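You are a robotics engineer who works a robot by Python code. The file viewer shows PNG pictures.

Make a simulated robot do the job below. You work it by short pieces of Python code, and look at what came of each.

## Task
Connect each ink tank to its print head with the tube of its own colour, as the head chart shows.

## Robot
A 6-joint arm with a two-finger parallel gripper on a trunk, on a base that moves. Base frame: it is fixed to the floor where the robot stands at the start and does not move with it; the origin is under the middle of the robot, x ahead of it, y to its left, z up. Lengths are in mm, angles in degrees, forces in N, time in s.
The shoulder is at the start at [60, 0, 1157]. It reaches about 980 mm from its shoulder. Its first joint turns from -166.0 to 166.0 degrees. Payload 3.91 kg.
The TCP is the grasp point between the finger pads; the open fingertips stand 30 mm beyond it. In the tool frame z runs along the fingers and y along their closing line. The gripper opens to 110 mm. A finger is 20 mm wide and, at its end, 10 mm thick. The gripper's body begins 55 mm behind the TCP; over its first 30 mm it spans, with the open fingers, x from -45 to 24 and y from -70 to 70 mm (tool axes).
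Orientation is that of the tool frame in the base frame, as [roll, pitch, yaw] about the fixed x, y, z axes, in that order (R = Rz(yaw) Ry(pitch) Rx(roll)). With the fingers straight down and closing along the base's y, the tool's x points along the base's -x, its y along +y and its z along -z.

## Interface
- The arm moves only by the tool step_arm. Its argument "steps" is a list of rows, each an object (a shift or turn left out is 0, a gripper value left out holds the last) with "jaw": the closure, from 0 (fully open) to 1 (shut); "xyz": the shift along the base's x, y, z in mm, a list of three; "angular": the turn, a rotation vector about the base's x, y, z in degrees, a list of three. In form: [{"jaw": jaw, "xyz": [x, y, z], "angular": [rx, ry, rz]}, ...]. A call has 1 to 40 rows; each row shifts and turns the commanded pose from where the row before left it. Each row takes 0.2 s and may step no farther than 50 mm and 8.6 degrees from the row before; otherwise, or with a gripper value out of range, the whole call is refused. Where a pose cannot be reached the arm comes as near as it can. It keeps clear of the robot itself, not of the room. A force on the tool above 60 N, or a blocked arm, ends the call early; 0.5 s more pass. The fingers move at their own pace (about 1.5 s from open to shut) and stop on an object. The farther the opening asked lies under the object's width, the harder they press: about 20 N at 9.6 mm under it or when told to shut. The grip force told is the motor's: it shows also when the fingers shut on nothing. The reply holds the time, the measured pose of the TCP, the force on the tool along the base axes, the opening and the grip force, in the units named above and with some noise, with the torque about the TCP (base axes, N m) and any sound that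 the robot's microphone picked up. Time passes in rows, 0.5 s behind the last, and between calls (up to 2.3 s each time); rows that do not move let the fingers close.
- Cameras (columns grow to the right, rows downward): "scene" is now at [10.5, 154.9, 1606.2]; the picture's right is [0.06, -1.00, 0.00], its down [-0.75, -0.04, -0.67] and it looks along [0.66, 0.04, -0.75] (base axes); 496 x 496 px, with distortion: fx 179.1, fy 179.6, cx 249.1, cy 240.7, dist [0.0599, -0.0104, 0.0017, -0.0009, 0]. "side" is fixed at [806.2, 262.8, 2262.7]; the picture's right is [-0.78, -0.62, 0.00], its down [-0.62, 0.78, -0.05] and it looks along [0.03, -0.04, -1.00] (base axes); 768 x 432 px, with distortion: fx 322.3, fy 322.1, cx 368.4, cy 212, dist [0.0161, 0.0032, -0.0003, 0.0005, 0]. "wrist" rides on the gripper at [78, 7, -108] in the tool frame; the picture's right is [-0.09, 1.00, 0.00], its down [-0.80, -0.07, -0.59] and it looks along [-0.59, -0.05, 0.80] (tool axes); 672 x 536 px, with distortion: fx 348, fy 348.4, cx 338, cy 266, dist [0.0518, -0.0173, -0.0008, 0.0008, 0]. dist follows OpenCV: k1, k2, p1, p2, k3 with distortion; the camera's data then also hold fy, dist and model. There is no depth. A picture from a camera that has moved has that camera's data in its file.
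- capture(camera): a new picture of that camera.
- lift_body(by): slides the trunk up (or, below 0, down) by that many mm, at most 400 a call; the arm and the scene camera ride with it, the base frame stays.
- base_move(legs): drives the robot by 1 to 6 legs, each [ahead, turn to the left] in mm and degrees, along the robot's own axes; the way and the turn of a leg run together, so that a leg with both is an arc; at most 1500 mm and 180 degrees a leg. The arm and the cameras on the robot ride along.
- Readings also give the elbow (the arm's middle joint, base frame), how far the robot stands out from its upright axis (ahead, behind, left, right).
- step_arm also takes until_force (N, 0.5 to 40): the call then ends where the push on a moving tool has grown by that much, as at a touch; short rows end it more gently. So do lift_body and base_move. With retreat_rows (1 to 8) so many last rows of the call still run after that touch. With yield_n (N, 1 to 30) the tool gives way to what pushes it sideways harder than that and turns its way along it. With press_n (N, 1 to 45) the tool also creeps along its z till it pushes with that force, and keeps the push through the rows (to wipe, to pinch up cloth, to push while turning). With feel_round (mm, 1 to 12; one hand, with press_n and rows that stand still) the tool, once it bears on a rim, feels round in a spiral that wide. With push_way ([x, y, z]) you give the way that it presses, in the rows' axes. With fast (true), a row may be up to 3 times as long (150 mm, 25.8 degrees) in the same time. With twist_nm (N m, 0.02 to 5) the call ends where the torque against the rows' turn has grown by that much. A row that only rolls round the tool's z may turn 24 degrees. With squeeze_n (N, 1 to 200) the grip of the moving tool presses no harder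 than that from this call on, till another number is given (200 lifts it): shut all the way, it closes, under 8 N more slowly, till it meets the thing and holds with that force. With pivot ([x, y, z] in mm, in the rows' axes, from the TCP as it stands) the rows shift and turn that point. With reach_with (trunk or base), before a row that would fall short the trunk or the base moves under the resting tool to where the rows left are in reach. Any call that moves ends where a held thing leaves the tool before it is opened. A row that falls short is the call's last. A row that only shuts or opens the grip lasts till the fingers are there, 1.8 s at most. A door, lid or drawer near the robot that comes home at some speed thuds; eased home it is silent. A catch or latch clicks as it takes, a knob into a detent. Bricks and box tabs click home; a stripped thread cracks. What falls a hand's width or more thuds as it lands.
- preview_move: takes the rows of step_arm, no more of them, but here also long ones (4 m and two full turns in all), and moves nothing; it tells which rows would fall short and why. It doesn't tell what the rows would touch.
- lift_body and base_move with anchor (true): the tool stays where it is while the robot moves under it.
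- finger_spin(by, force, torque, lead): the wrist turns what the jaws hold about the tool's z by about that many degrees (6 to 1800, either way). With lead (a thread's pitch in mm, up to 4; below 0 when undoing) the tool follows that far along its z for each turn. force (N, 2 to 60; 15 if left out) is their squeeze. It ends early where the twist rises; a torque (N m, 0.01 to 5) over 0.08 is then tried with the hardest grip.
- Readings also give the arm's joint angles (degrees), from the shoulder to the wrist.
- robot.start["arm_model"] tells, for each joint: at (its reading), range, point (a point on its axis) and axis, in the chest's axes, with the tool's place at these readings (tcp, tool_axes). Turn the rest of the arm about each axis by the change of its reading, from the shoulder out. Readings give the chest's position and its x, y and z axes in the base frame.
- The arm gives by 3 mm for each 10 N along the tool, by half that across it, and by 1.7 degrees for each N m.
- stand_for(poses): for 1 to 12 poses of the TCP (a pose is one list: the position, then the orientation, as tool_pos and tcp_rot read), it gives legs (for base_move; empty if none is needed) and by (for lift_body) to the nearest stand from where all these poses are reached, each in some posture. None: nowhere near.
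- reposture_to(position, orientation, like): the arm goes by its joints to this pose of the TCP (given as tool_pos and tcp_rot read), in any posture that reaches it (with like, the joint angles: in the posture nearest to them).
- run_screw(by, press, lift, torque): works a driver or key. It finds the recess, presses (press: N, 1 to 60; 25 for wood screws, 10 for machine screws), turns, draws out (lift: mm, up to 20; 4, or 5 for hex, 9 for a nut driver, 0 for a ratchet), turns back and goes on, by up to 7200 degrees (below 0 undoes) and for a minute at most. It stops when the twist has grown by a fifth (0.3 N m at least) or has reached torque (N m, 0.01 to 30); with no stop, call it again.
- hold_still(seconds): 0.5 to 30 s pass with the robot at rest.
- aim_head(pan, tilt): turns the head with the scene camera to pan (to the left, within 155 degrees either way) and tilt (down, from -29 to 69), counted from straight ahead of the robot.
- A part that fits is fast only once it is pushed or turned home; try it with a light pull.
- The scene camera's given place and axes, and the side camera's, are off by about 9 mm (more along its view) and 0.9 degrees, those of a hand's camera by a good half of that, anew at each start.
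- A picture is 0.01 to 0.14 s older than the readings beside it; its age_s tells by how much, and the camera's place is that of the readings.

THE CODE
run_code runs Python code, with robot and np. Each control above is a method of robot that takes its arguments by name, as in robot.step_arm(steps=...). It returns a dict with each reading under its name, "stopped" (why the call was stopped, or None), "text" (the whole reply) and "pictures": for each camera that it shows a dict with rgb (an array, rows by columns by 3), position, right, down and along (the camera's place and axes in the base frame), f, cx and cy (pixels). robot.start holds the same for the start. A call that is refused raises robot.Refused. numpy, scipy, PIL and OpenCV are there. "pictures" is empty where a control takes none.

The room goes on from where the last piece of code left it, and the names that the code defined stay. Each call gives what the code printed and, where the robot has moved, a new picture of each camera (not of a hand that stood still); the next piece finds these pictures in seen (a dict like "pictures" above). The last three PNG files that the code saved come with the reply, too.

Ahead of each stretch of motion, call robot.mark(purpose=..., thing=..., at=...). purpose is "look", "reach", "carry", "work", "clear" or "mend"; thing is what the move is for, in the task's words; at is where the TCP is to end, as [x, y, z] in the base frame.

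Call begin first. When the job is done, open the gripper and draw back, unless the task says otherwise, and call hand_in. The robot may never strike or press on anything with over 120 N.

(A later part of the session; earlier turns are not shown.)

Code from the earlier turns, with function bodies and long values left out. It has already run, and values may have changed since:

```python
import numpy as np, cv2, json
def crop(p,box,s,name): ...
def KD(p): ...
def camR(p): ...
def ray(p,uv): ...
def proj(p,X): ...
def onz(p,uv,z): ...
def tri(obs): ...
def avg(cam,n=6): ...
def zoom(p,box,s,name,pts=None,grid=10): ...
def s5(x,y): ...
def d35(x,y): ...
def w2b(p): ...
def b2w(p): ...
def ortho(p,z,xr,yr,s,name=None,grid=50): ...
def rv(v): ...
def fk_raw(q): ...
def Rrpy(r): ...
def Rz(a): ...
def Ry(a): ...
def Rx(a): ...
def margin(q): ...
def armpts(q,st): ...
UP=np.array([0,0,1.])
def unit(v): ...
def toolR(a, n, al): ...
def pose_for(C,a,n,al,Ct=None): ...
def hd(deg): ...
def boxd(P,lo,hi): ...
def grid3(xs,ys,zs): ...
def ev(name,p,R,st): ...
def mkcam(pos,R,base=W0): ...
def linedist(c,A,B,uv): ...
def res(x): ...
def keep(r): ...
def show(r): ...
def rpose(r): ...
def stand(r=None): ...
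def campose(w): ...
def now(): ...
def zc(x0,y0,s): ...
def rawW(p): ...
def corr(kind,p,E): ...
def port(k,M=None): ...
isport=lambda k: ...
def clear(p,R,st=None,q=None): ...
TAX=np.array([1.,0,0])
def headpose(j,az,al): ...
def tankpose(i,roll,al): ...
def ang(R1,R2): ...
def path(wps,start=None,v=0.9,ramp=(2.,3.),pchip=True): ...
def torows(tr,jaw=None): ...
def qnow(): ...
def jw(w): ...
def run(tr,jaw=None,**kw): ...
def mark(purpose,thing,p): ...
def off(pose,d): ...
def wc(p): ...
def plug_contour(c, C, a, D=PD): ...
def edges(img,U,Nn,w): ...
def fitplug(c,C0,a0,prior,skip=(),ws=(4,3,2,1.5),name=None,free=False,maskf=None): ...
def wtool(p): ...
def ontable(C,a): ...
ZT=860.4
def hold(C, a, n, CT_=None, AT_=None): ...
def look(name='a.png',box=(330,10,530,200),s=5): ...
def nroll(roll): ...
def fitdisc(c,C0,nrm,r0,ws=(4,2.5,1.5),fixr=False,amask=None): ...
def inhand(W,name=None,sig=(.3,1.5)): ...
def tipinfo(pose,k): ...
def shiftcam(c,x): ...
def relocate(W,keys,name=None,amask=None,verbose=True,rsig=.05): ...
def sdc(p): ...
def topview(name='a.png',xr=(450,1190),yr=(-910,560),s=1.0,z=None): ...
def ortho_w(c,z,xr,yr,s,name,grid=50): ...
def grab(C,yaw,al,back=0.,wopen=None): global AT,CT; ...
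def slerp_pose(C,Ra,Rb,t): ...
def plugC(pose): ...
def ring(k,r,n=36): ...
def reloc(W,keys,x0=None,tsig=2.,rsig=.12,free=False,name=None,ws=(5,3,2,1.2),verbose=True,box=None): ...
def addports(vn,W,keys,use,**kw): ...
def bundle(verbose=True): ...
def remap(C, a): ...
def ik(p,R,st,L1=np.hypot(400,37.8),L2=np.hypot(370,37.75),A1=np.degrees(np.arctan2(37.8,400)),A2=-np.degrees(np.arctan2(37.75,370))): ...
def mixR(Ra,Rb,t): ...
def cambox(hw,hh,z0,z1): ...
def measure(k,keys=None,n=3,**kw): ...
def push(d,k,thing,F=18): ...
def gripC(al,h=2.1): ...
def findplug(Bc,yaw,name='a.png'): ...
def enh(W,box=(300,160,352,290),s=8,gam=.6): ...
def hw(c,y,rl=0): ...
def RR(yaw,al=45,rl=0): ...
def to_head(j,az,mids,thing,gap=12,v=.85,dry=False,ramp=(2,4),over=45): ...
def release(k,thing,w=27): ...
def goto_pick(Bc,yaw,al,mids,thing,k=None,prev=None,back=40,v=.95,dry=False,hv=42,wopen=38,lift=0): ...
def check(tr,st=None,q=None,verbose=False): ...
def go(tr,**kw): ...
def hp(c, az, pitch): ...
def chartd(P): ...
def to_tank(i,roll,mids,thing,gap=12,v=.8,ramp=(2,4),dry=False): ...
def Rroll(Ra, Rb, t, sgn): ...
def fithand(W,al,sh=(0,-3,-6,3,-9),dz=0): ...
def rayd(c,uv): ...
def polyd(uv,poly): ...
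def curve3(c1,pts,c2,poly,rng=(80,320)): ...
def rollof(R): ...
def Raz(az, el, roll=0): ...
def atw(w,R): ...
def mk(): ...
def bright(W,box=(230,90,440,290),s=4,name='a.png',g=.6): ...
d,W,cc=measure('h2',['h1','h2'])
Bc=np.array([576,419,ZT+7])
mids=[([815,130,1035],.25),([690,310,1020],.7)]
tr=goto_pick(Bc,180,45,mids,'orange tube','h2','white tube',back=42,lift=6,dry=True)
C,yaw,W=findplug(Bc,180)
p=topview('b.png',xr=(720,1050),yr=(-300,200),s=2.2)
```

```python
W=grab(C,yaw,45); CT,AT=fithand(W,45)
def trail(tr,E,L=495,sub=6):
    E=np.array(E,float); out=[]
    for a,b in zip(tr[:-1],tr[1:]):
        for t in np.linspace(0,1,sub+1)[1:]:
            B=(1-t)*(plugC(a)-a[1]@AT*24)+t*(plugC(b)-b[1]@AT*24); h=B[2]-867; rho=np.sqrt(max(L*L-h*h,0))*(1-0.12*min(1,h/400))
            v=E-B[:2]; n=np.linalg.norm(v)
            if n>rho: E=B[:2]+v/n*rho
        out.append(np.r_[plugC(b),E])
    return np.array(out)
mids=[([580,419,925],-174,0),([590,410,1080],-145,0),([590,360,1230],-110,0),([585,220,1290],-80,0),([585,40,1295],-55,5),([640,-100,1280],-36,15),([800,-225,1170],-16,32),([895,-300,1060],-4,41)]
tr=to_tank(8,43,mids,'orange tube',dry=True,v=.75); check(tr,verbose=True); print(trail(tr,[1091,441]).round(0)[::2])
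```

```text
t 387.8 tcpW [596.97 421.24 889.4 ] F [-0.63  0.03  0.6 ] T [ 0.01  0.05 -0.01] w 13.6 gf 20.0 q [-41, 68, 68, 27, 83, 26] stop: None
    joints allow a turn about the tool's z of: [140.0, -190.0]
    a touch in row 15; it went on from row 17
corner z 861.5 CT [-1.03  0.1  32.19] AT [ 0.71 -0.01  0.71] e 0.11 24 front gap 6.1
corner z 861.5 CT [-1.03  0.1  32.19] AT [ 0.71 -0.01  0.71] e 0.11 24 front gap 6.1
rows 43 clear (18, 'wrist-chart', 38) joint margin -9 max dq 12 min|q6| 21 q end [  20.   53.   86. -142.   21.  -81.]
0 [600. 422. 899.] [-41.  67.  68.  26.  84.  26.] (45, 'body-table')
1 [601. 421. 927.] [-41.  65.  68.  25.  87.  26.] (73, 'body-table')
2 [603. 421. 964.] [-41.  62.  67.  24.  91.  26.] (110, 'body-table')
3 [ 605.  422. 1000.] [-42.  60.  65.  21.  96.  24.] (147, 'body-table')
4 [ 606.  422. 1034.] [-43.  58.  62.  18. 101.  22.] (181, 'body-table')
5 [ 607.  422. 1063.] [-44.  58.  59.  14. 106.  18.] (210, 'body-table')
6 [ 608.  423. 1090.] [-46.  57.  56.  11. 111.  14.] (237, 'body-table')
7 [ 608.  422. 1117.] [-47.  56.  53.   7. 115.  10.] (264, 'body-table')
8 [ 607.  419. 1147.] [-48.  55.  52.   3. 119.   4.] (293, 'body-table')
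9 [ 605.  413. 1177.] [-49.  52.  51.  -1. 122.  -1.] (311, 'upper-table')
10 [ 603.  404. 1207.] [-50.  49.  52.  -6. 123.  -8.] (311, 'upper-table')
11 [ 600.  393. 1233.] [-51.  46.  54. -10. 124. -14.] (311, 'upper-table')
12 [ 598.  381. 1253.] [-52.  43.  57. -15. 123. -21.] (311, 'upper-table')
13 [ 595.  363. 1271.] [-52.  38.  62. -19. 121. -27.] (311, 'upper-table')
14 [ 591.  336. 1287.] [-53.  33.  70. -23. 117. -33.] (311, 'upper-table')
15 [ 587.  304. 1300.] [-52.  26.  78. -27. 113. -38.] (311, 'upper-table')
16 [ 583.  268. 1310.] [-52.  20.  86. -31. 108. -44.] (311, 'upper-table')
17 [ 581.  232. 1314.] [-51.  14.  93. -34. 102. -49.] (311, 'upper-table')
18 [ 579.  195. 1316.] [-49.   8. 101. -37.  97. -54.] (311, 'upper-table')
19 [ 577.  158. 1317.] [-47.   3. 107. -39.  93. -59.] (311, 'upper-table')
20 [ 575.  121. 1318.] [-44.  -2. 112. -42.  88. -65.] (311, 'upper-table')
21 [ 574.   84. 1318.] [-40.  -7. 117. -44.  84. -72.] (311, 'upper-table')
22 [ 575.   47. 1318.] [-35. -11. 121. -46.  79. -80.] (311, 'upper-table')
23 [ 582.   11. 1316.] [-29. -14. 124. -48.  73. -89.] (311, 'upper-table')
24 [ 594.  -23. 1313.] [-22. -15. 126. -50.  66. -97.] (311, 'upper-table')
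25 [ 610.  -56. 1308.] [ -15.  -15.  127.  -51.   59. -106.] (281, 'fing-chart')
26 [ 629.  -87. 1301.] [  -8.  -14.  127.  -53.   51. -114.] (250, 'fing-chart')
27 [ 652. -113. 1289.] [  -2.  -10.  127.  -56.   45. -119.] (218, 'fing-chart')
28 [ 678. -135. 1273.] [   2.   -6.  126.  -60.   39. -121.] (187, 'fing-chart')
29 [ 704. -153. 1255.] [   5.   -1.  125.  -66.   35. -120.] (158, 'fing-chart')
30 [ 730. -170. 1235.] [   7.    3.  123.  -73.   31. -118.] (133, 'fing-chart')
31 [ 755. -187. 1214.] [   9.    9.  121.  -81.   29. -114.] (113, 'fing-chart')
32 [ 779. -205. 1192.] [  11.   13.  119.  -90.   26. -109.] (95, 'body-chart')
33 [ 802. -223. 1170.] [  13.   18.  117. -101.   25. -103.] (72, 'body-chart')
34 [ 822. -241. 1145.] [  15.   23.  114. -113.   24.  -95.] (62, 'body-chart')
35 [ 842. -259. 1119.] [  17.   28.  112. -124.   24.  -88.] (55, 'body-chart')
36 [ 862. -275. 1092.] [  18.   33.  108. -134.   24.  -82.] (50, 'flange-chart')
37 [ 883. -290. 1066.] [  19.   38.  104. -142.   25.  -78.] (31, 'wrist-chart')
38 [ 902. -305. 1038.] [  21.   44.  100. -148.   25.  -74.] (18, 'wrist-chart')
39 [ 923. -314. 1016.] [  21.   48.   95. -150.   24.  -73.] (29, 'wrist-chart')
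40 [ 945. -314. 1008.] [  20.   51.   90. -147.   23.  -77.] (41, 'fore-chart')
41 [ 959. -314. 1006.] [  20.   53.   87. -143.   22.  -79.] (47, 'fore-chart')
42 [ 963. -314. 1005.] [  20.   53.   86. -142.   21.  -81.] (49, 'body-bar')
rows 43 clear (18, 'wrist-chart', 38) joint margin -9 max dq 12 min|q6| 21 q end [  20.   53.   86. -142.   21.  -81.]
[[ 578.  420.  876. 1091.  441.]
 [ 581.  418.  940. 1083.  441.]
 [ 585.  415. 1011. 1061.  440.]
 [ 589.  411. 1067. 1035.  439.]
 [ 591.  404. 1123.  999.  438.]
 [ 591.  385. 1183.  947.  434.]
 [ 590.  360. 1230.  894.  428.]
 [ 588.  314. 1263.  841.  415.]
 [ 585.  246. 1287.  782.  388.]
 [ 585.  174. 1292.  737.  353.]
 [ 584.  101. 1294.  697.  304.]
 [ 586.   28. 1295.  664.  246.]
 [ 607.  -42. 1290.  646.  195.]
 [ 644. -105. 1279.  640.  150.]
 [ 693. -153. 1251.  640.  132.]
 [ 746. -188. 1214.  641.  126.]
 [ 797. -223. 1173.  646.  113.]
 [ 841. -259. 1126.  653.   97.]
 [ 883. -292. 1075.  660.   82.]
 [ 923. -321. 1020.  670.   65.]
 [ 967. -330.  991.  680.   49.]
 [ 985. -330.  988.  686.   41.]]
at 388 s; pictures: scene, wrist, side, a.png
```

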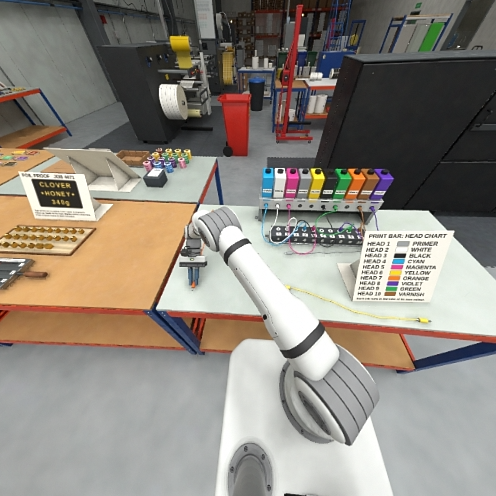

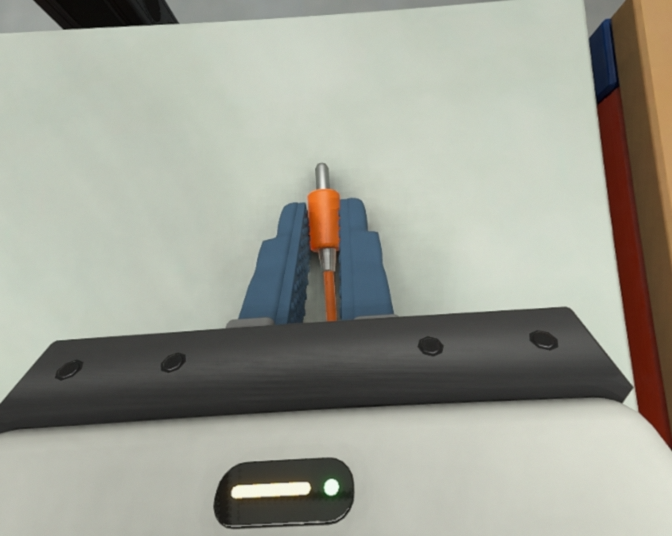

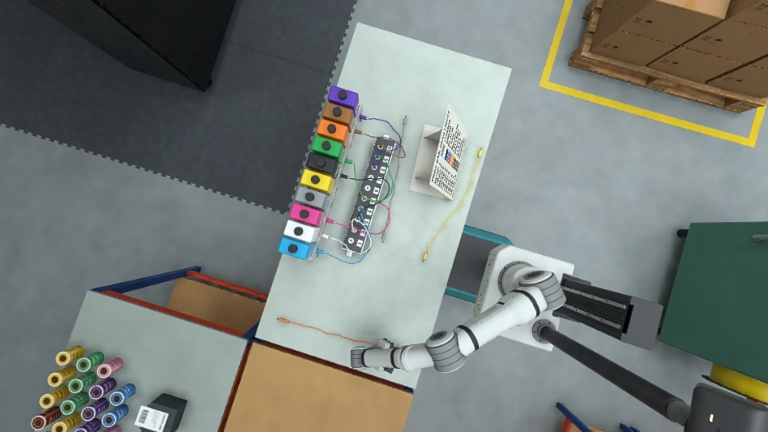

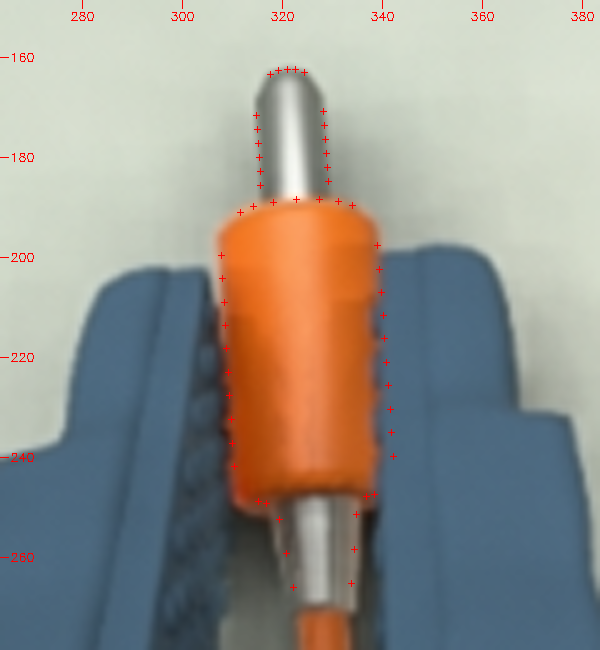

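```python
T=port('t8'); RL=43
wps=[hp([579,419,925],-174,3),hp([580,400,1070],-148,16),hp([572,335,1215],-112,20),hp([565,200,1290],-80,12),hw([568,30,1295],-55,5),hw([635,-100,1280],-36,15),hw([815,-215,1175],-16,32),hw([925,-295,1065],-4,41),hold(T+[-27-12-26,2,10],TAX,nroll(RL)),hold(T-[39,0,0],TAX,nroll(RL))]
tr=path(wps,v=.84,ramp=(2,4)); check(tr,verbose=True); print(trail(tr,[1091,441]).round(0)[::2])
```

```text
0 [599. 422. 900.] [-41.  67.  68.  26.  84.  26.] (47, 'body-table')
1 [600. 421. 931.] [-41.  63.  70.  24.  85.  26.] (80, 'body-table')
2 [599. 420. 973.] [-42.  58.  71.  22.  86.  26.] (125, 'body-table')
3 [ 598.  418. 1013.] [-43.  54.  73.  18.  87.  24.] (169, 'body-table')
4 [ 596.  415. 1047.] [-45.  50.  74.  14.  88.  20.] (207, 'body-table')
5 [ 594.  411. 1077.] [-46.  46.  74.  10.  89.  17.] (241, 'body-table')
6 [ 592.  406. 1106.] [-47.  43.  75.   7.  90.  12.] (273, 'body-table')
7 [ 590.  400. 1136.] [-48.  39.  76.   3.  91.   7.] (305, 'body-table')
8 [ 587.  390. 1167.] [-49.  36.  77.   0.  93.   1.] (311, 'upper-table')
9 [ 583.  377. 1197.] [-49.  32.  78.  -2.  95.  -5.] (311, 'upper-table')
10 [ 580.  361. 1225.] [-49.  29.  79.  -5.  96. -11.] (311, 'upper-table')
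11 [ 576.  344. 1247.] [-49.  26.  80.  -8.  98. -18.] (311, 'upper-table')
12 [ 573.  323. 1269.] [-49.  22.  83. -11.  99. -25.] (311, 'upper-table')
13 [ 569.  296. 1289.] [-49.  18.  86. -15.  99. -32.] (311, 'upper-table')
14 [ 566.  266. 1306.] [-49.  14.  90. -19.  99. -40.] (311, 'upper-table')
15 [ 563.  234. 1316.] [-48.  10.  95. -23.  98. -46.] (311, 'upper-table')
16 [ 561.  200. 1318.] [-47.   5. 100. -28.  95. -53.] (311, 'upper-table')
17 [ 560.  161. 1318.] [-46.   1. 107. -33.  92. -59.] (311, 'upper-table')
18 [ 558.  119. 1318.] [-43.  -4. 113. -38.  89. -65.] (311, 'upper-table')
19 [ 557.   78. 1318.] [-40.  -9. 119. -43.  85. -72.] (311, 'upper-table')
20 [ 558.   37. 1318.] [-35. -14. 124. -47.  79. -80.] (311, 'upper-table')
21 [ 570.   -3. 1316.] [-28. -17. 127. -49.  72. -90.] (311, 'upper-table')
22 [ 589.  -39. 1311.] [ -20.  -17.  128.  -51.   64. -100.] (303, 'fing-chart')
23 [ 613.  -72. 1305.] [ -11.  -15.  128.  -52.   55. -110.] (268, 'fing-chart')
24 [ 640. -102. 1295.] [  -5.  -12.  127.  -54.   48. -118.] (233, 'fing-chart')
25 [ 671. -124. 1280.] [  -0.   -7.  126.  -58.   41. -121.] (199, 'fing-chart')
26 [ 703. -143. 1261.] [   3.   -2.  124.  -63.   37. -122.] (168, 'fing-chart')
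27 [ 735. -160. 1241.] [   5.    4.  122.  -70.   33. -120.] (142, 'fing-chart')
28 [ 766. -177. 1219.] [   7.    9.  119.  -78.   30. -116.] (124, 'fing-chart')
29 [ 795. -195. 1197.] [   9.   15.  116.  -87.   28. -112.] (106, 'body-chart')
30 [ 823. -215. 1173.] [  11.   20.  113.  -97.   26. -107.] (89, 'body-chart')
31 [ 850. -235. 1148.] [  13.   26.  109. -106.   24. -101.] (87, 'body-chart')
32 [ 875. -254. 1121.] [  15.   31.  106. -116.   23.  -96.] (84, 'body-chart')
33 [ 898. -272. 1092.] [  17.   37.  102. -127.   23.  -89.] (69, 'wrist-chart')
34 [ 915. -291. 1060.] [  19.   42.   98. -138.   23.  -82.] (45, 'wrist-chart')
35 [ 926. -307. 1029.] [  20.   47.   95. -146.   23.  -77.] (35, 'wrist-chart')
36 [ 943. -313. 1012.] [  20.   50.   91. -146.   23.  -77.] (42, 'fore-chart')
37 [ 958. -314. 1007.] [  20.   52.   87. -143.   22.  -79.] (47, 'fore-chart')
38 [ 963. -314. 1005.] [  20.   53.   86. -142.   21.  -81.] (49, 'body-bar')
rows 39 clear (35, 'wrist-chart', 35) joint margin 16 max dq 11 min|q6| 21 q end [  20.   53.   86. -142.   21.  -81.]
[[ 577.  421.  876. 1091.  441.]
 [ 580.  418.  947. 1079.  441.]
 [ 580.  409. 1019. 1049.  439.]
 [ 580.  398. 1077. 1014.  437.]
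 [ 578.  380. 1138.  966.  433.]
 [ 574.  350. 1195.  906.  425.]
 [ 570.  310. 1239.  844.  411.]
 [ 566.  251. 1277.  774.  382.]
 [ 565.  183. 1291.  725.  349.]
 [ 566.  101. 1293.  683.  301.]
 [ 569.   17. 1295.  646.  236.]
 [ 603.  -57. 1288.  630.  183.]
 [ 655. -119. 1273.  627.  143.]
 [ 719. -161. 1239.  628.  130.]
 [ 783. -195. 1198.  632.  118.]
 [ 841. -233. 1154.  643.   97.]
 [ 895. -271. 1103.  656.   74.]
 [ 936. -308. 1042.  667.   57.]
 [ 966. -329.  995.  675.   46.]
 [ 985. -330.  988.  681.   38.]]
at 388 s; pictures: none, as the robot has not moved
```

```python
mark('carry','orange tube',hold(T-[12.3,0,0],TAX,nroll(RL))[0]); go(tr)
d,W,cc=measure('t8',['t4','t5','t8'])
p=topview('b.png',xr=(450,1050),yr=(-560,300),s=1.3)
```

```text
rows 39 clear (35, 'wrist-chart', 35) joint margin 16 max dq 11 min|q6| 21 q end [  20.   53.   86. -142.   21.  -81.]
t 395.9 tcpW [ 961.15 -311.92 1003.7 ] F [-0.11 -0.28  0.2 ] T [-0.02 -0.    0.01] w 13.6 gf 20.0 q [20, 53, 87, -142, 22, -80] stop: None
    joints allow a turn about the tool's z of: [250.0, -90.0]
   miss [-1.98  1.48 -0.95] 0.19 deg
t8:36/36 
   shift [ 1.11  1.43 -0.94  0.02 -0.02 -0.    0.    0.  ] sd [0.5  0.48 0.52]
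   tip-port [-12.98   2.93  -2.15] tilt 0.5 | in hand moved [-0.05  0.29 -0.03] [ 0.01 -0.01 -0.01] 0.1
at 396 s; pictures: scene, wrist, side, b.png
```

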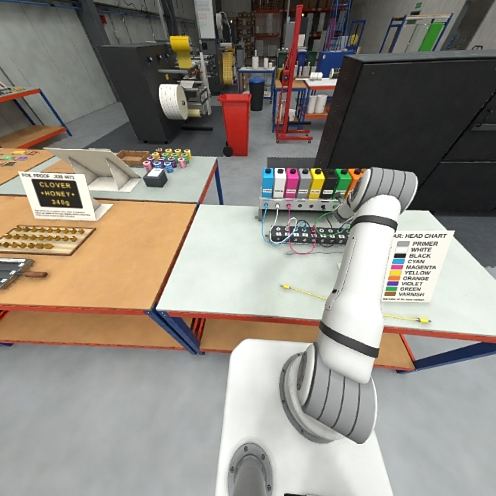

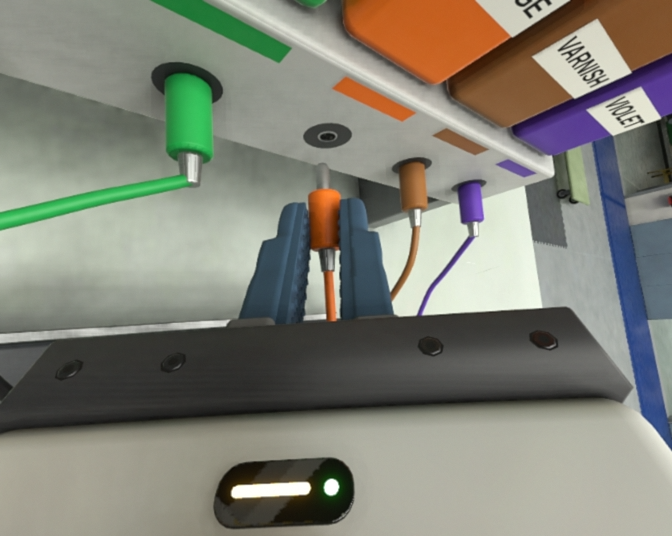

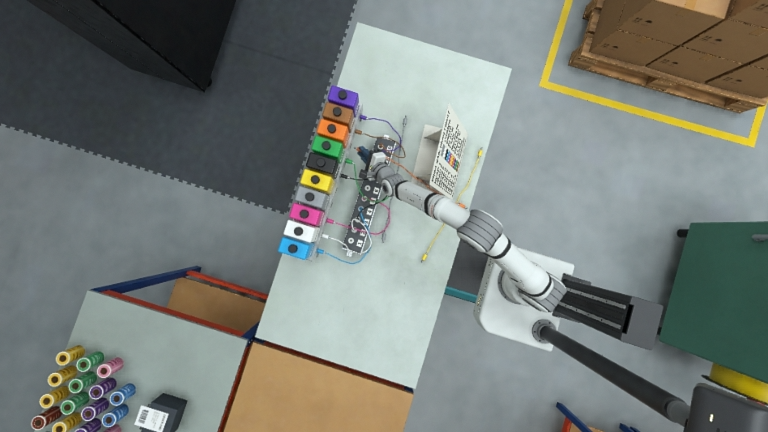

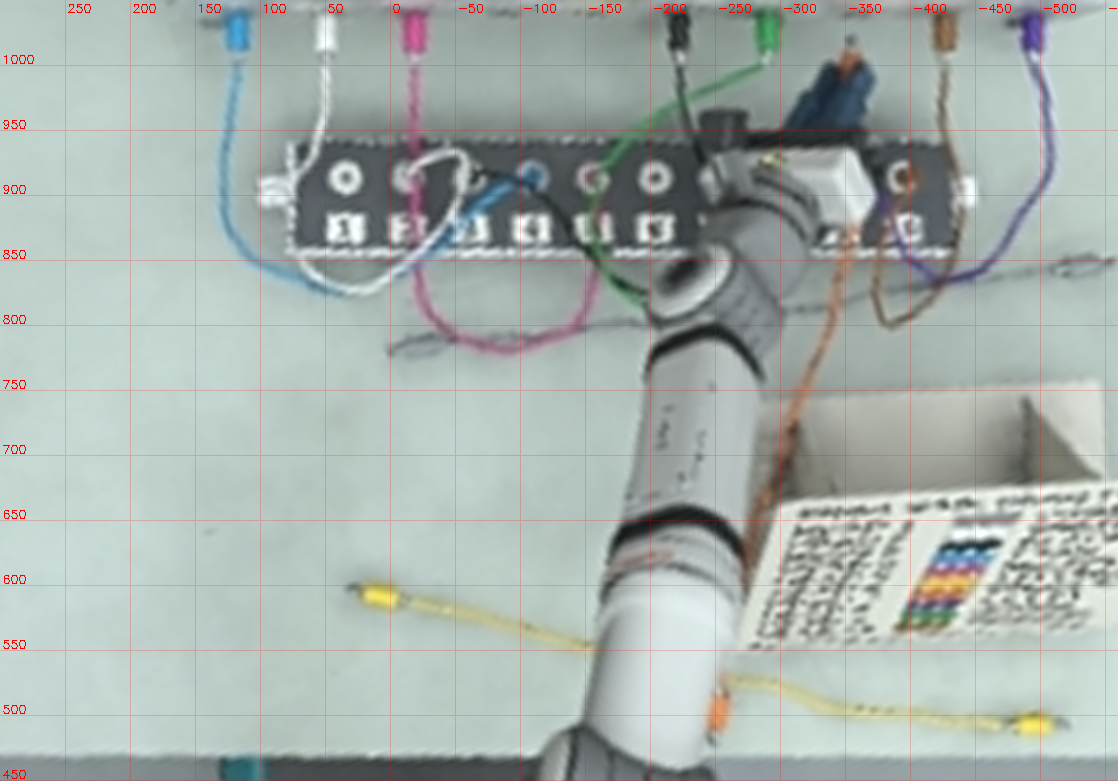

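```python
wps=[hw([950,-322,1012],0,42),hw([925,-255,1070],0,39),hw([882,-148,1140],-2,33),hw([812,-30,1260],-6,26),hw([768,30,1335],-10,22)]
tr=path(wps,v=.55,ramp=(2,7)); check(tr,verbose=True); print(trail(tr,[502,-251]).round(0)[::2])
sc=avg('scene',4); zoom(sc,(340,220,470,330),7,'a.png')
p=avg('side',4); zoom(p,(390,110,500,230),8,'b.png')
```

```text
0 [ 955. -312. 1008.] [  20.   52.   88. -143.   22.  -79.] (47, 'fore-chart')
1 [ 938. -310. 1019.] [  20.   49.   92. -146.   22.  -76.] (43, 'wrist-chart')
2 [ 922. -301. 1039.] [  20.   45.   96. -147.   22.  -75.] (34, 'wrist-chart')
3 [ 915. -282. 1057.] [  19.   42.   99. -144.   22.  -77.] (43, 'wrist-chart')
4 [ 909. -261. 1073.] [  17.   39.  101. -139.   21.  -79.] (60, 'wrist-chart')
5 [ 903. -240. 1089.] [  15.   36.  103. -134.   21.  -83.] (79, 'wrist-chart')
6 [ 895. -218. 1104.] [  13.   33.  105. -129.   20.  -86.] (99, 'body-chart')
7 [ 886. -197. 1118.] [  11.   30.  107. -123.   20.  -90.] (104, 'body-chart')
8 [ 878. -175. 1131.] [   9.   28.  109. -116.   21.  -94.] (114, 'body-chart')
9 [ 869. -153. 1146.] [   7.   25.  111. -109.   21.  -98.] (124, 'body-chart')
10 [ 860. -133. 1161.] [   5.   22.  112. -102.   21. -103.] (133, 'body-chart')
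11 [ 850. -114. 1178.] [   3.   20.  113.  -94.   22. -109.] (146, 'body-chart')
12 [ 840.  -95. 1195.] [   1.   17.  113.  -86.   23. -114.] (162, 'body-chart')
13 [ 830.  -78. 1213.] [  -2.   14.  114.  -79.   25. -119.] (181, 'body-chart')
14 [ 819.  -61. 1232.] [  -4.   12.  114.  -73.   27. -124.] (202, 'body-chart')
15 [ 808.  -44. 1251.] [  -6.    9.  113.  -68.   30. -127.] (223, 'body-chart')
16 [ 798.  -27. 1269.] [  -8.    7.  113.  -63.   33. -130.] (246, 'body-chart')
17 [ 787.  -11. 1288.] [ -11.    5.  112.  -59.   36. -132.] (270, 'body-chart')
18 [ 777.    4. 1306.] [ -13.    3.  111.  -56.   40. -133.] (292, 'body-chart')
19 [ 768.   16. 1321.] [ -15.    2.  110.  -54.   43. -134.] (310, 'fing-rack')
20 [ 761.   26. 1334.] [ -16.    1.  109.  -52.   45. -134.] (311, 'upper-table')
21 [ 755.   33. 1344.] [ -18.    0.  108.  -51.   47. -134.] (311, 'upper-table')
22 [ 751.   38. 1351.] [ -19.   -0.  107.  -50.   49. -134.] (311, 'upper-table')
23 [ 749.   42. 1355.] [ -19.   -1.  107.  -50.   50. -134.] (311, 'upper-table')
24 [ 748.   43. 1357.] [ -19.   -1.  107.  -50.   50. -134.] (311, 'upper-table')
rows 25 clear (34, 'wrist-chart', 2) joint margin 17 max dq 8 min|q6| 20 q end [ -19.   -1.  107.  -50.   50. -134.]
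[[ 977. -328.  991.  502. -251.]
 [ 944. -316. 1021.  502. -251.]
 [ 931. -276. 1055.  502. -251.]
 [ 917. -233. 1085.  502. -251.]
 [ 900. -189. 1112.  502. -251.]
 [ 881. -146. 1141.  502. -251.]
 [ 861. -108. 1175.  514. -246.]
 [ 840.  -73. 1211.  541. -233.]
 [ 819.  -40. 1248.  574. -209.]
 [ 797.   -9. 1285.  612. -175.]
 [ 781.   13. 1313.  645. -136.]
 [ 771.   26. 1329.  667. -103.]
 [ 768.   30. 1335.  675.  -89.]]
at 396 s; pictures: a.png, b.png
```

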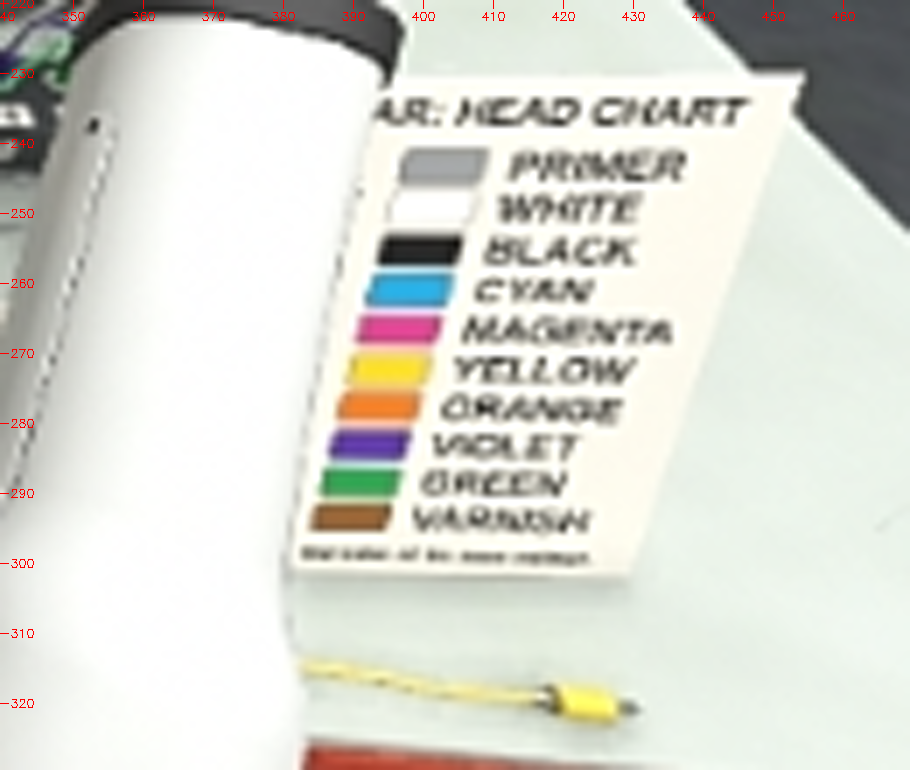

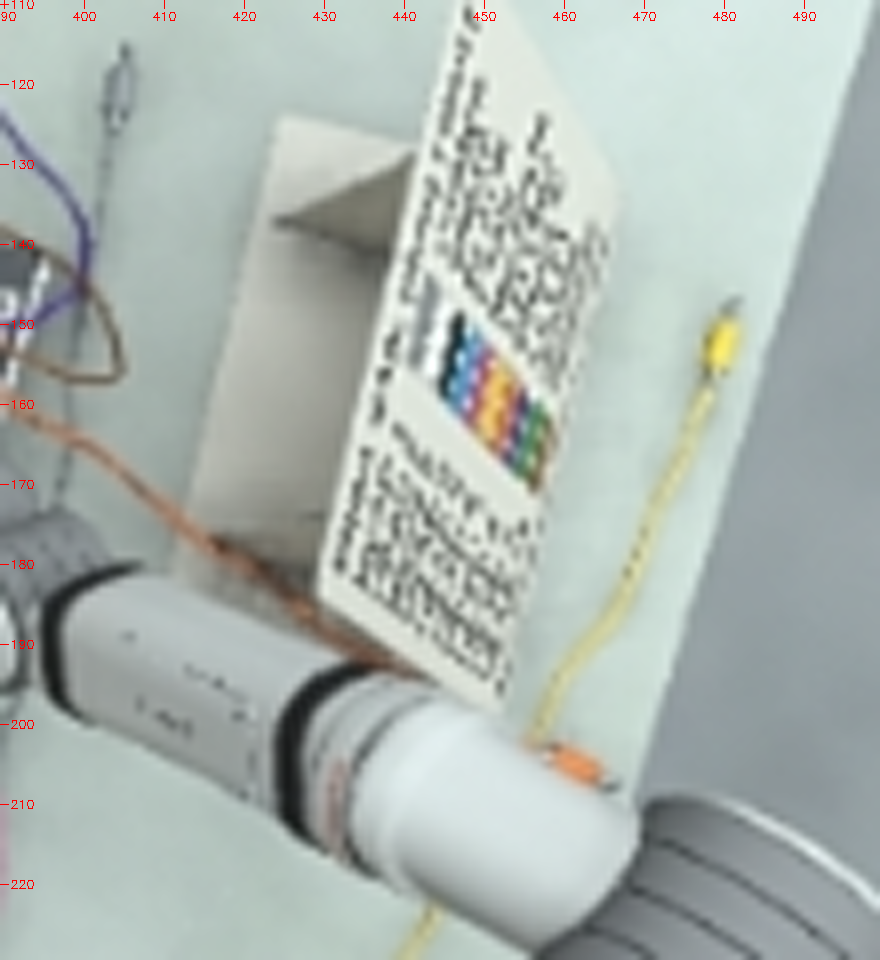

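```python
wps=[hw([950,-322,1012],0,42),hw([925,-255,1070],0,39),hw([880,-148,1140],-2,33),hw([805,-25,1260],-6,26),hw([752,50,1322],-10,22)]
tr=path(wps,v=.55,ramp=(2,8)); print(trail(tr,[502,-251]).round(0)[-1])
mark('mend','orange tube',tr[-1][0]); go(tr)
p=topview('a.png',xr=(450,1050),yr=(-560,300),s=1.3)
sc=avg('scene',3); zoom(sc,(240,150,400,330),5,'b.png')
```

```text
[ 752.   50. 1322.  655. -101.]
rows 26 clear (34, 'wrist-chart', 2) joint margin 17 max dq 8 min|q6| 20 q end [ -23.   -1.  110.  -52.   51. -129.]
t 401.8 tcpW [ 732.28   60.22 1344.8 ] F [ 0.05 -0.98 -0.5 ] T [-0.01 -0.01  0.  ] w 13.6 gf 20.2 q [-23, -2, 110, -52, 51, -130] stop: None
    joints allow a turn about the tool's z of: [300.0, -40.0]
   miss [ 0.06 -0.64  1.99] 0.45 deg
at 405 s; pictures: scene, wrist, side, a.png, b.png
```

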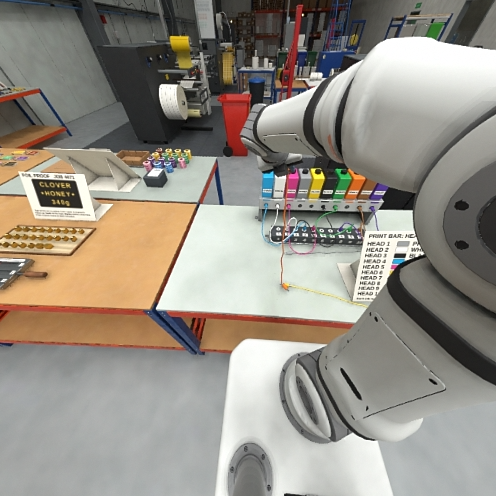

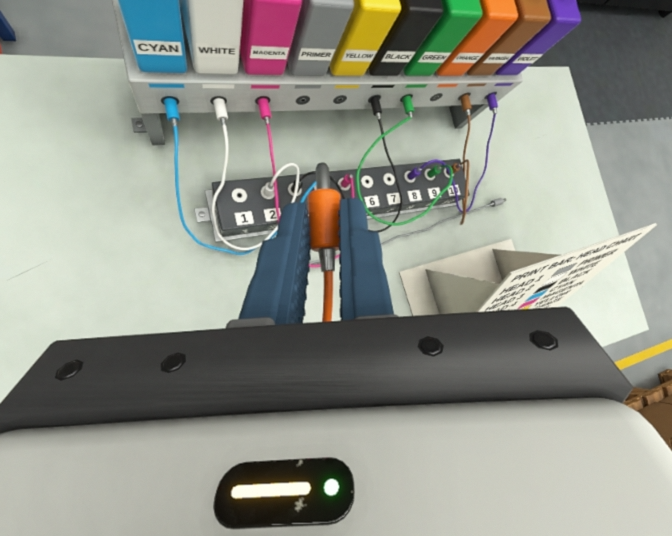

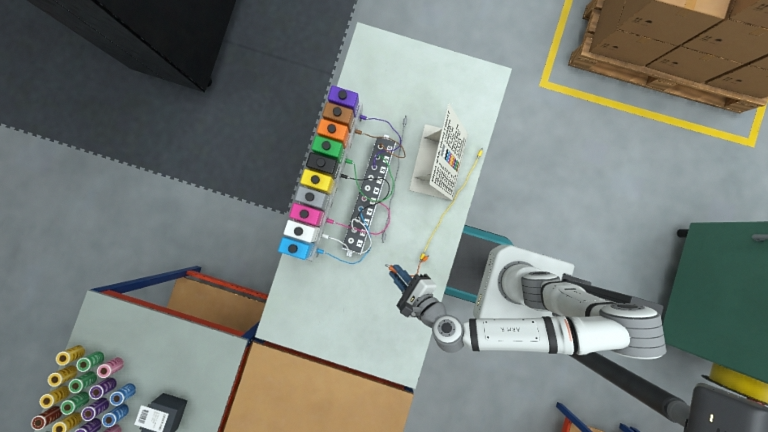

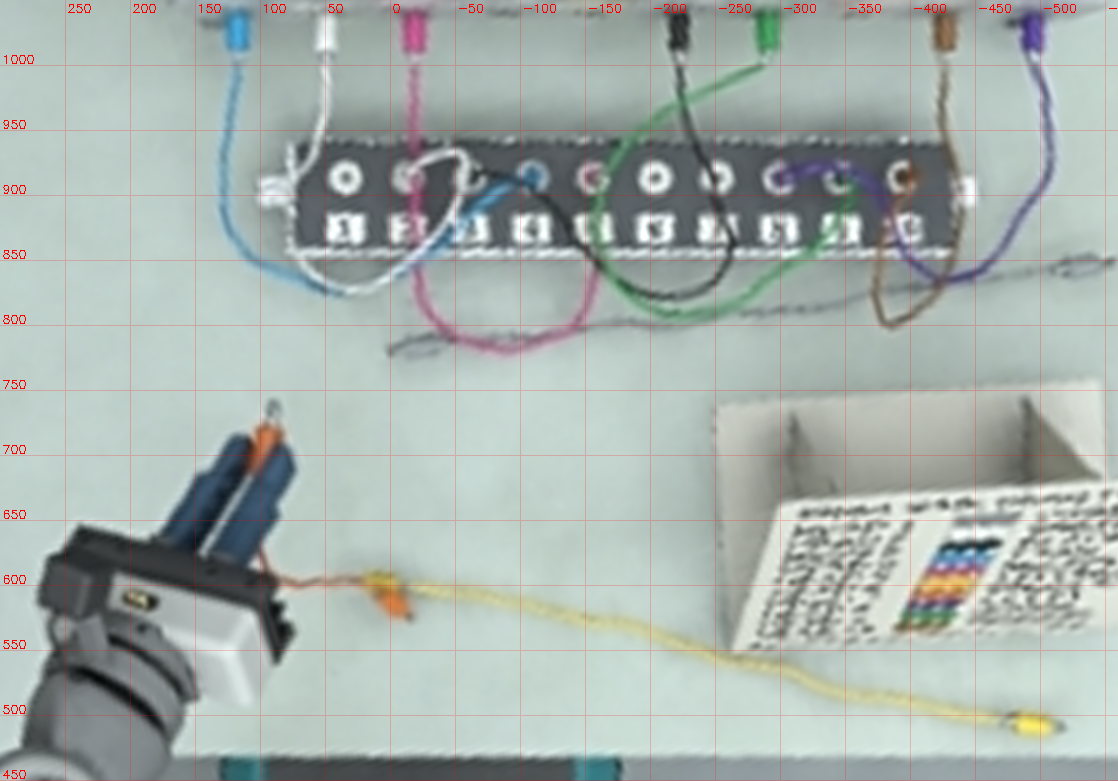

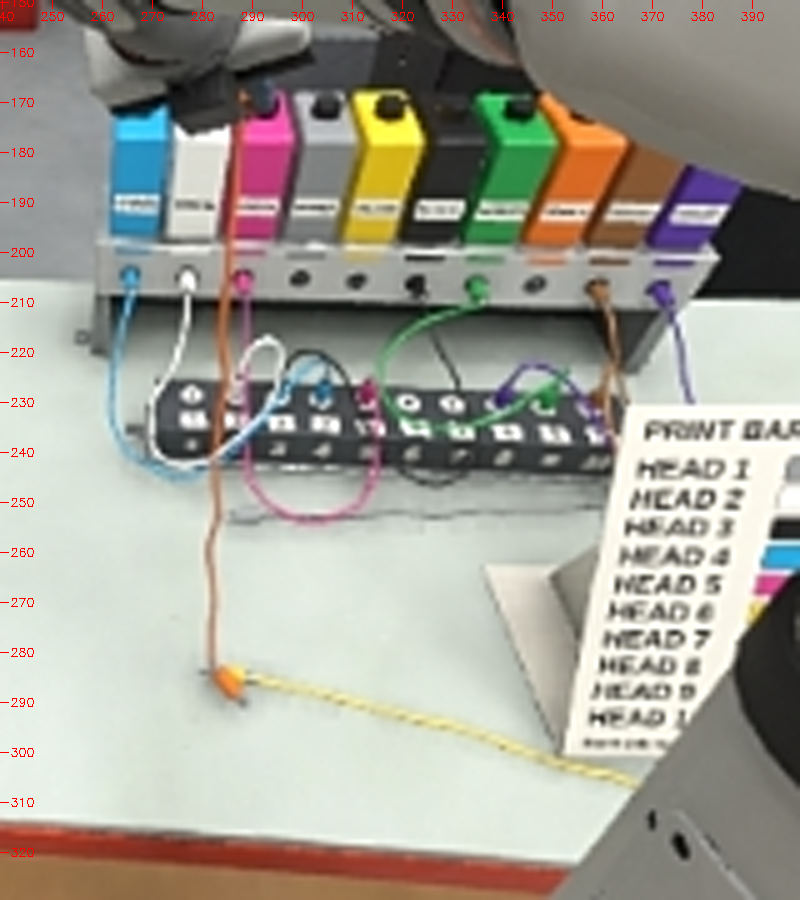

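```python
tr=path([hw([757,44,1360],-10,22),hw([766,30,1392],-10,22)],v=.2,ramp=(2,4))
mark('mend','orange tube',tr[-1][0]); go(tr)
for i in range(2):
    sd=robot.capture(camera='side')['pictures']['side']; sc=robot.capture(camera='scene')['pictures']['scene']
    ortho_w(sdc(sd),ZT+7,(480,850),(-200,250),1.5,'a%d.png'%i)
zoom(sc,(250,220,340,310),7,'b.png')
```

```text
rows 11 clear (311, 'upper-table', 0) joint margin 30 max dq 2 min|q6| 51 q end [ -19.   -2.   99.  -45.   56. -142.]
t 408.0 tcpW [ 745.88   41.57 1412.4 ] F [-1.04  0.08 -0.1 ] T [ 0.04  0.01 -0.04] w 13.6 gf 20.4 q [-19, -2, 100, -45, 55, -141] stop: None
    joints allow a turn about the tool's z of: [310.0, -30.0]
   miss [-0.18  0.25 -2.49] 0.47 deg
at 410 s; pictures: scene, wrist, side, a0.png, a1.png, b.png
```

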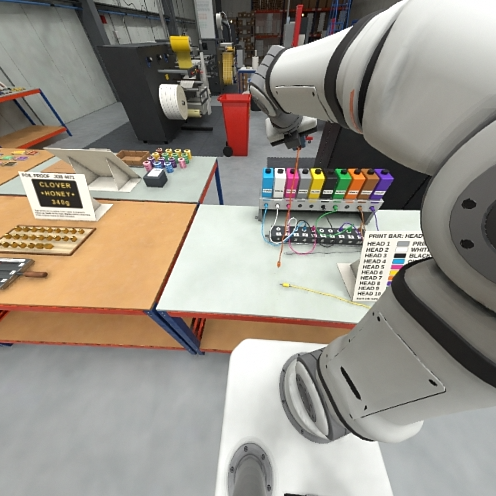

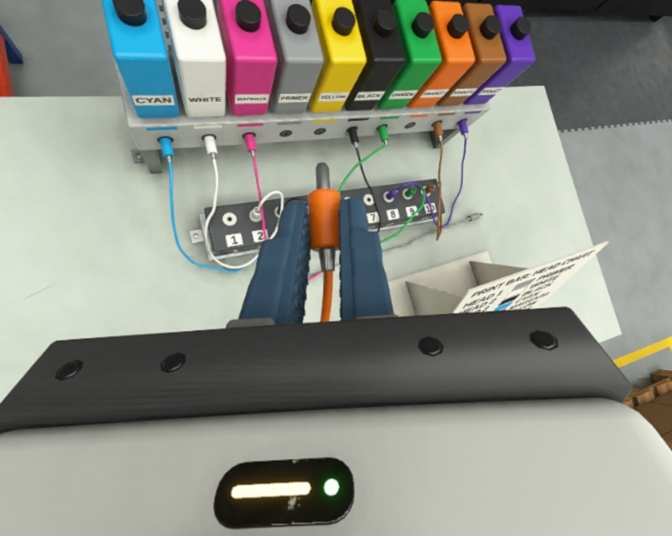

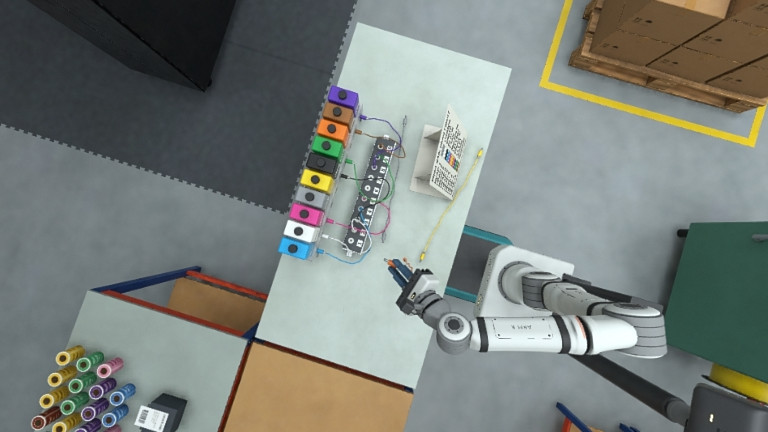

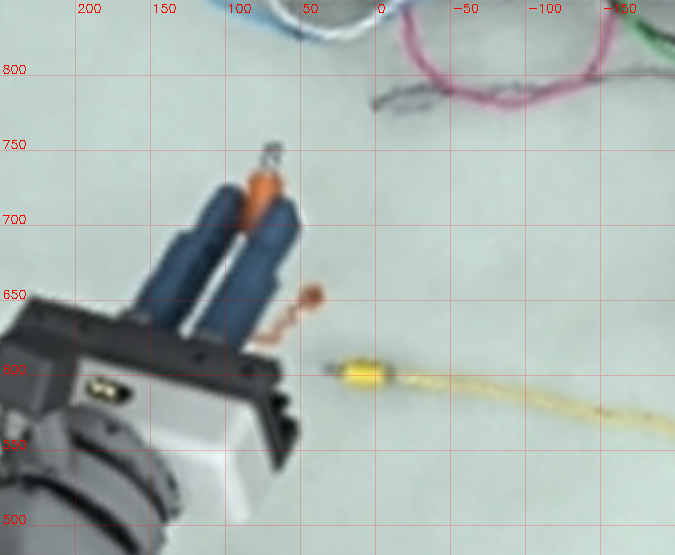

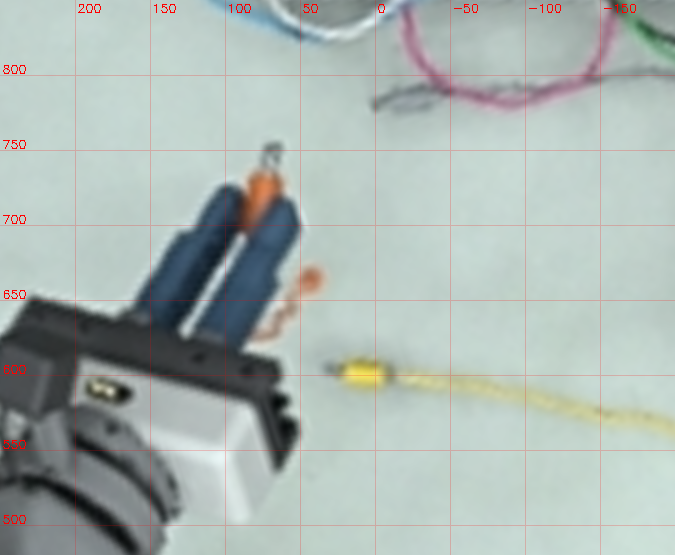

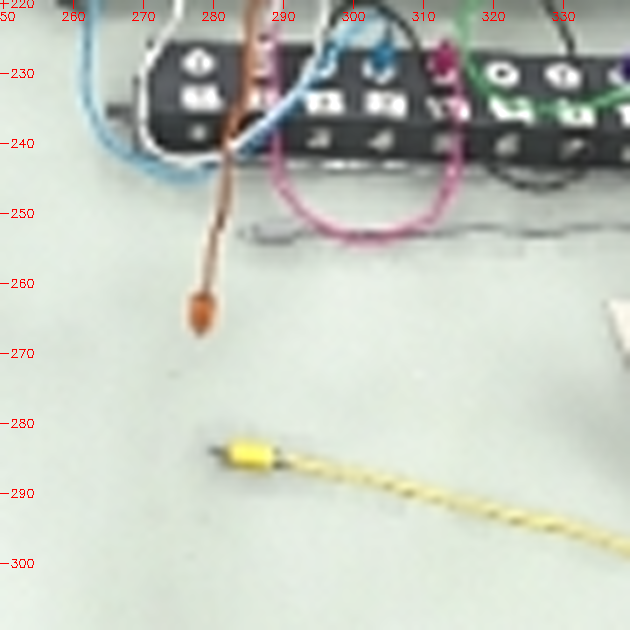

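```python
wps=[hw([755,-42,1365],-29,24),hw([785,-100,1300],-42,27),hw([848,-180,1210],-42,32),hw([912,-262,1100],-30,38),hw([950,-317,1018],-9,42),hold(T+[-56,1,3],TAX,nroll(RL)),hold(T-[39,0,0],TAX,nroll(RL))]
tr=path(wps,v=.55,ramp=(5,4)); check(tr,verbose=True)
```

```text
0 [ 745.   41. 1411.] [ -19.   -2.  100.  -45.   56. -141.] (311, 'upper-table')
1 [ 744.   36. 1411.] [ -19.   -2.  100.  -46.   57. -140.] (311, 'upper-table')
2 [ 743.   28. 1409.] [ -19.   -2.  100.  -46.   58. -139.] (311, 'upper-table')
3 [ 742.   17. 1406.] [ -18.   -1.  100.  -48.   60. -136.] (311, 'upper-table')
4 [ 741.    2. 1400.] [ -17.   -0.  100.  -49.   62. -133.] (311, 'upper-table')
5 [ 740.  -14. 1391.] [ -16.    1.  100.  -50.   64. -130.] (311, 'upper-table')
6 [ 742.  -30. 1381.] [ -15.    2.  100.  -51.   66. -127.] (311, 'upper-table')
7 [ 750.  -46. 1363.] [ -13.    5.  100.  -53.   67. -123.] (309, 'fing-chart')
8 [ 762.  -61. 1343.] [ -11.    8.   99.  -54.   67. -120.] (288, 'fing-chart')
9 [ 774.  -75. 1323.] [ -10.   12.   98.  -55.   67. -118.] (266, 'fing-chart')
10 [ 786.  -91. 1304.] [  -8.   14.   97.  -56.   67. -117.] (246, 'fing-chart')
11 [ 799. -107. 1287.] [  -6.   17.   96.  -57.   65. -116.] (227, 'fing-chart')
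12 [ 813. -123. 1269.] [  -4.   20.   96.  -59.   64. -116.] (210, 'fing-chart')
13 [ 826. -139. 1251.] [  -3.   22.   95.  -60.   61. -116.] (195, 'fing-chart')
14 [ 839. -154. 1232.] [  -1.   25.   95.  -62.   59. -116.] (178, 'body-rack')
15 [ 850. -169. 1213.] [   1.   27.   94.  -65.   56. -116.] (159, 'body-rack')
16 [ 862. -184. 1193.] [   2.   30.   94.  -67.   54. -115.] (142, 'body-rack')
17 [ 873. -199. 1173.] [   4.   32.   93.  -70.   51. -115.] (128, 'body-rack')
18 [ 884. -214. 1153.] [   5.   35.   92.  -74.   48. -114.] (117, 'body-rack')
19 [ 894. -228. 1132.] [   7.   37.   92.  -78.   45. -113.] (111, 'body-rack')
20 [ 903. -244. 1111.] [   8.   39.   92.  -83.   42. -111.] (107, 'body-rack')
21 [ 911. -259. 1090.] [  10.   42.   92.  -90.   38. -109.] (103, 'cam-rack')
22 [ 917. -274. 1071.] [  13.   43.   93.  -99.   34. -105.] (96, 'cam-rack')
23 [ 923. -286. 1054.] [  14.   45.   93. -108.   31. -100.] (90, 'wrist-chart')
24 [ 929. -295. 1040.] [  16.   47.   93. -118.   28.  -94.] (73, 'wrist-chart')
25 [ 934. -302. 1028.] [  18.   48.   92. -130.   25.  -87.] (59, 'wrist-chart')
26 [ 939. -309. 1016.] [  20.   50.   92. -141.   24.  -80.] (48, 'fore-chart')
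27 [ 950. -313. 1007.] [  20.   51.   89. -146.   22.  -77.] (43, 'fore-chart')
28 [ 960. -314. 1006.] [  20.   53.   87. -143.   22.  -80.] (47, 'fore-chart')
29 [ 963. -314. 1005.] [  20.   53.   86. -142.   21.  -81.] (49, 'body-bar')
rows 30 clear (43, 'fore-chart', 27) joint margin 18 max dq 11 min|q6| 21 q end [  20.   53.   86. -142.   21.  -81.]
at 411 s; pictures: none, as the robot has not moved
```

```python
mark('carry','orange tube',hold(T-[12.3,0,0],TAX,nroll(RL))[0]); go(tr)
d,W,cc=measure('t8',['t4','t5','t8'])
p=topview('b.png',xr=(450,1050),yr=(-560,300),s=1.3)
sc=avg('scene',3); zoom(sc,(250,200,360,320),7,'a.png')
```

```text
rows 30 clear (43, 'fore-chart', 27) joint margin 18 max dq 11 min|q6| 21 q end [  20.   53.   86. -142.   21.  -81.]
t 417.9 tcpW [ 964.29 -315.17 1006.1 ] F [-0.42 -0.8  -0.2 ] T [0.   0.01 0.01] w 13.6 gf 19.6 q [20, 53, 86, -142, 22, -81] stop: None
    joints allow a turn about the tool's z of: [250.0, -90.0]
   miss [ 2.21 -0.15  1.07] 0.36 deg
t8:36/36 
   shift [ 0.12  1.69 -0.72  0.02  0.    0.01 -0.   -0.  ] sd [0.49 0.48 0.53]
   tip-port [-9.67  1.44  0.42] tilt 0.1 | in hand moved [ 0.09 -0.04  0.08] [ 0.01  0.01 -0.01] 0.13
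at 418 s; pictures: scene, wrist, side, b.png, a.png
```

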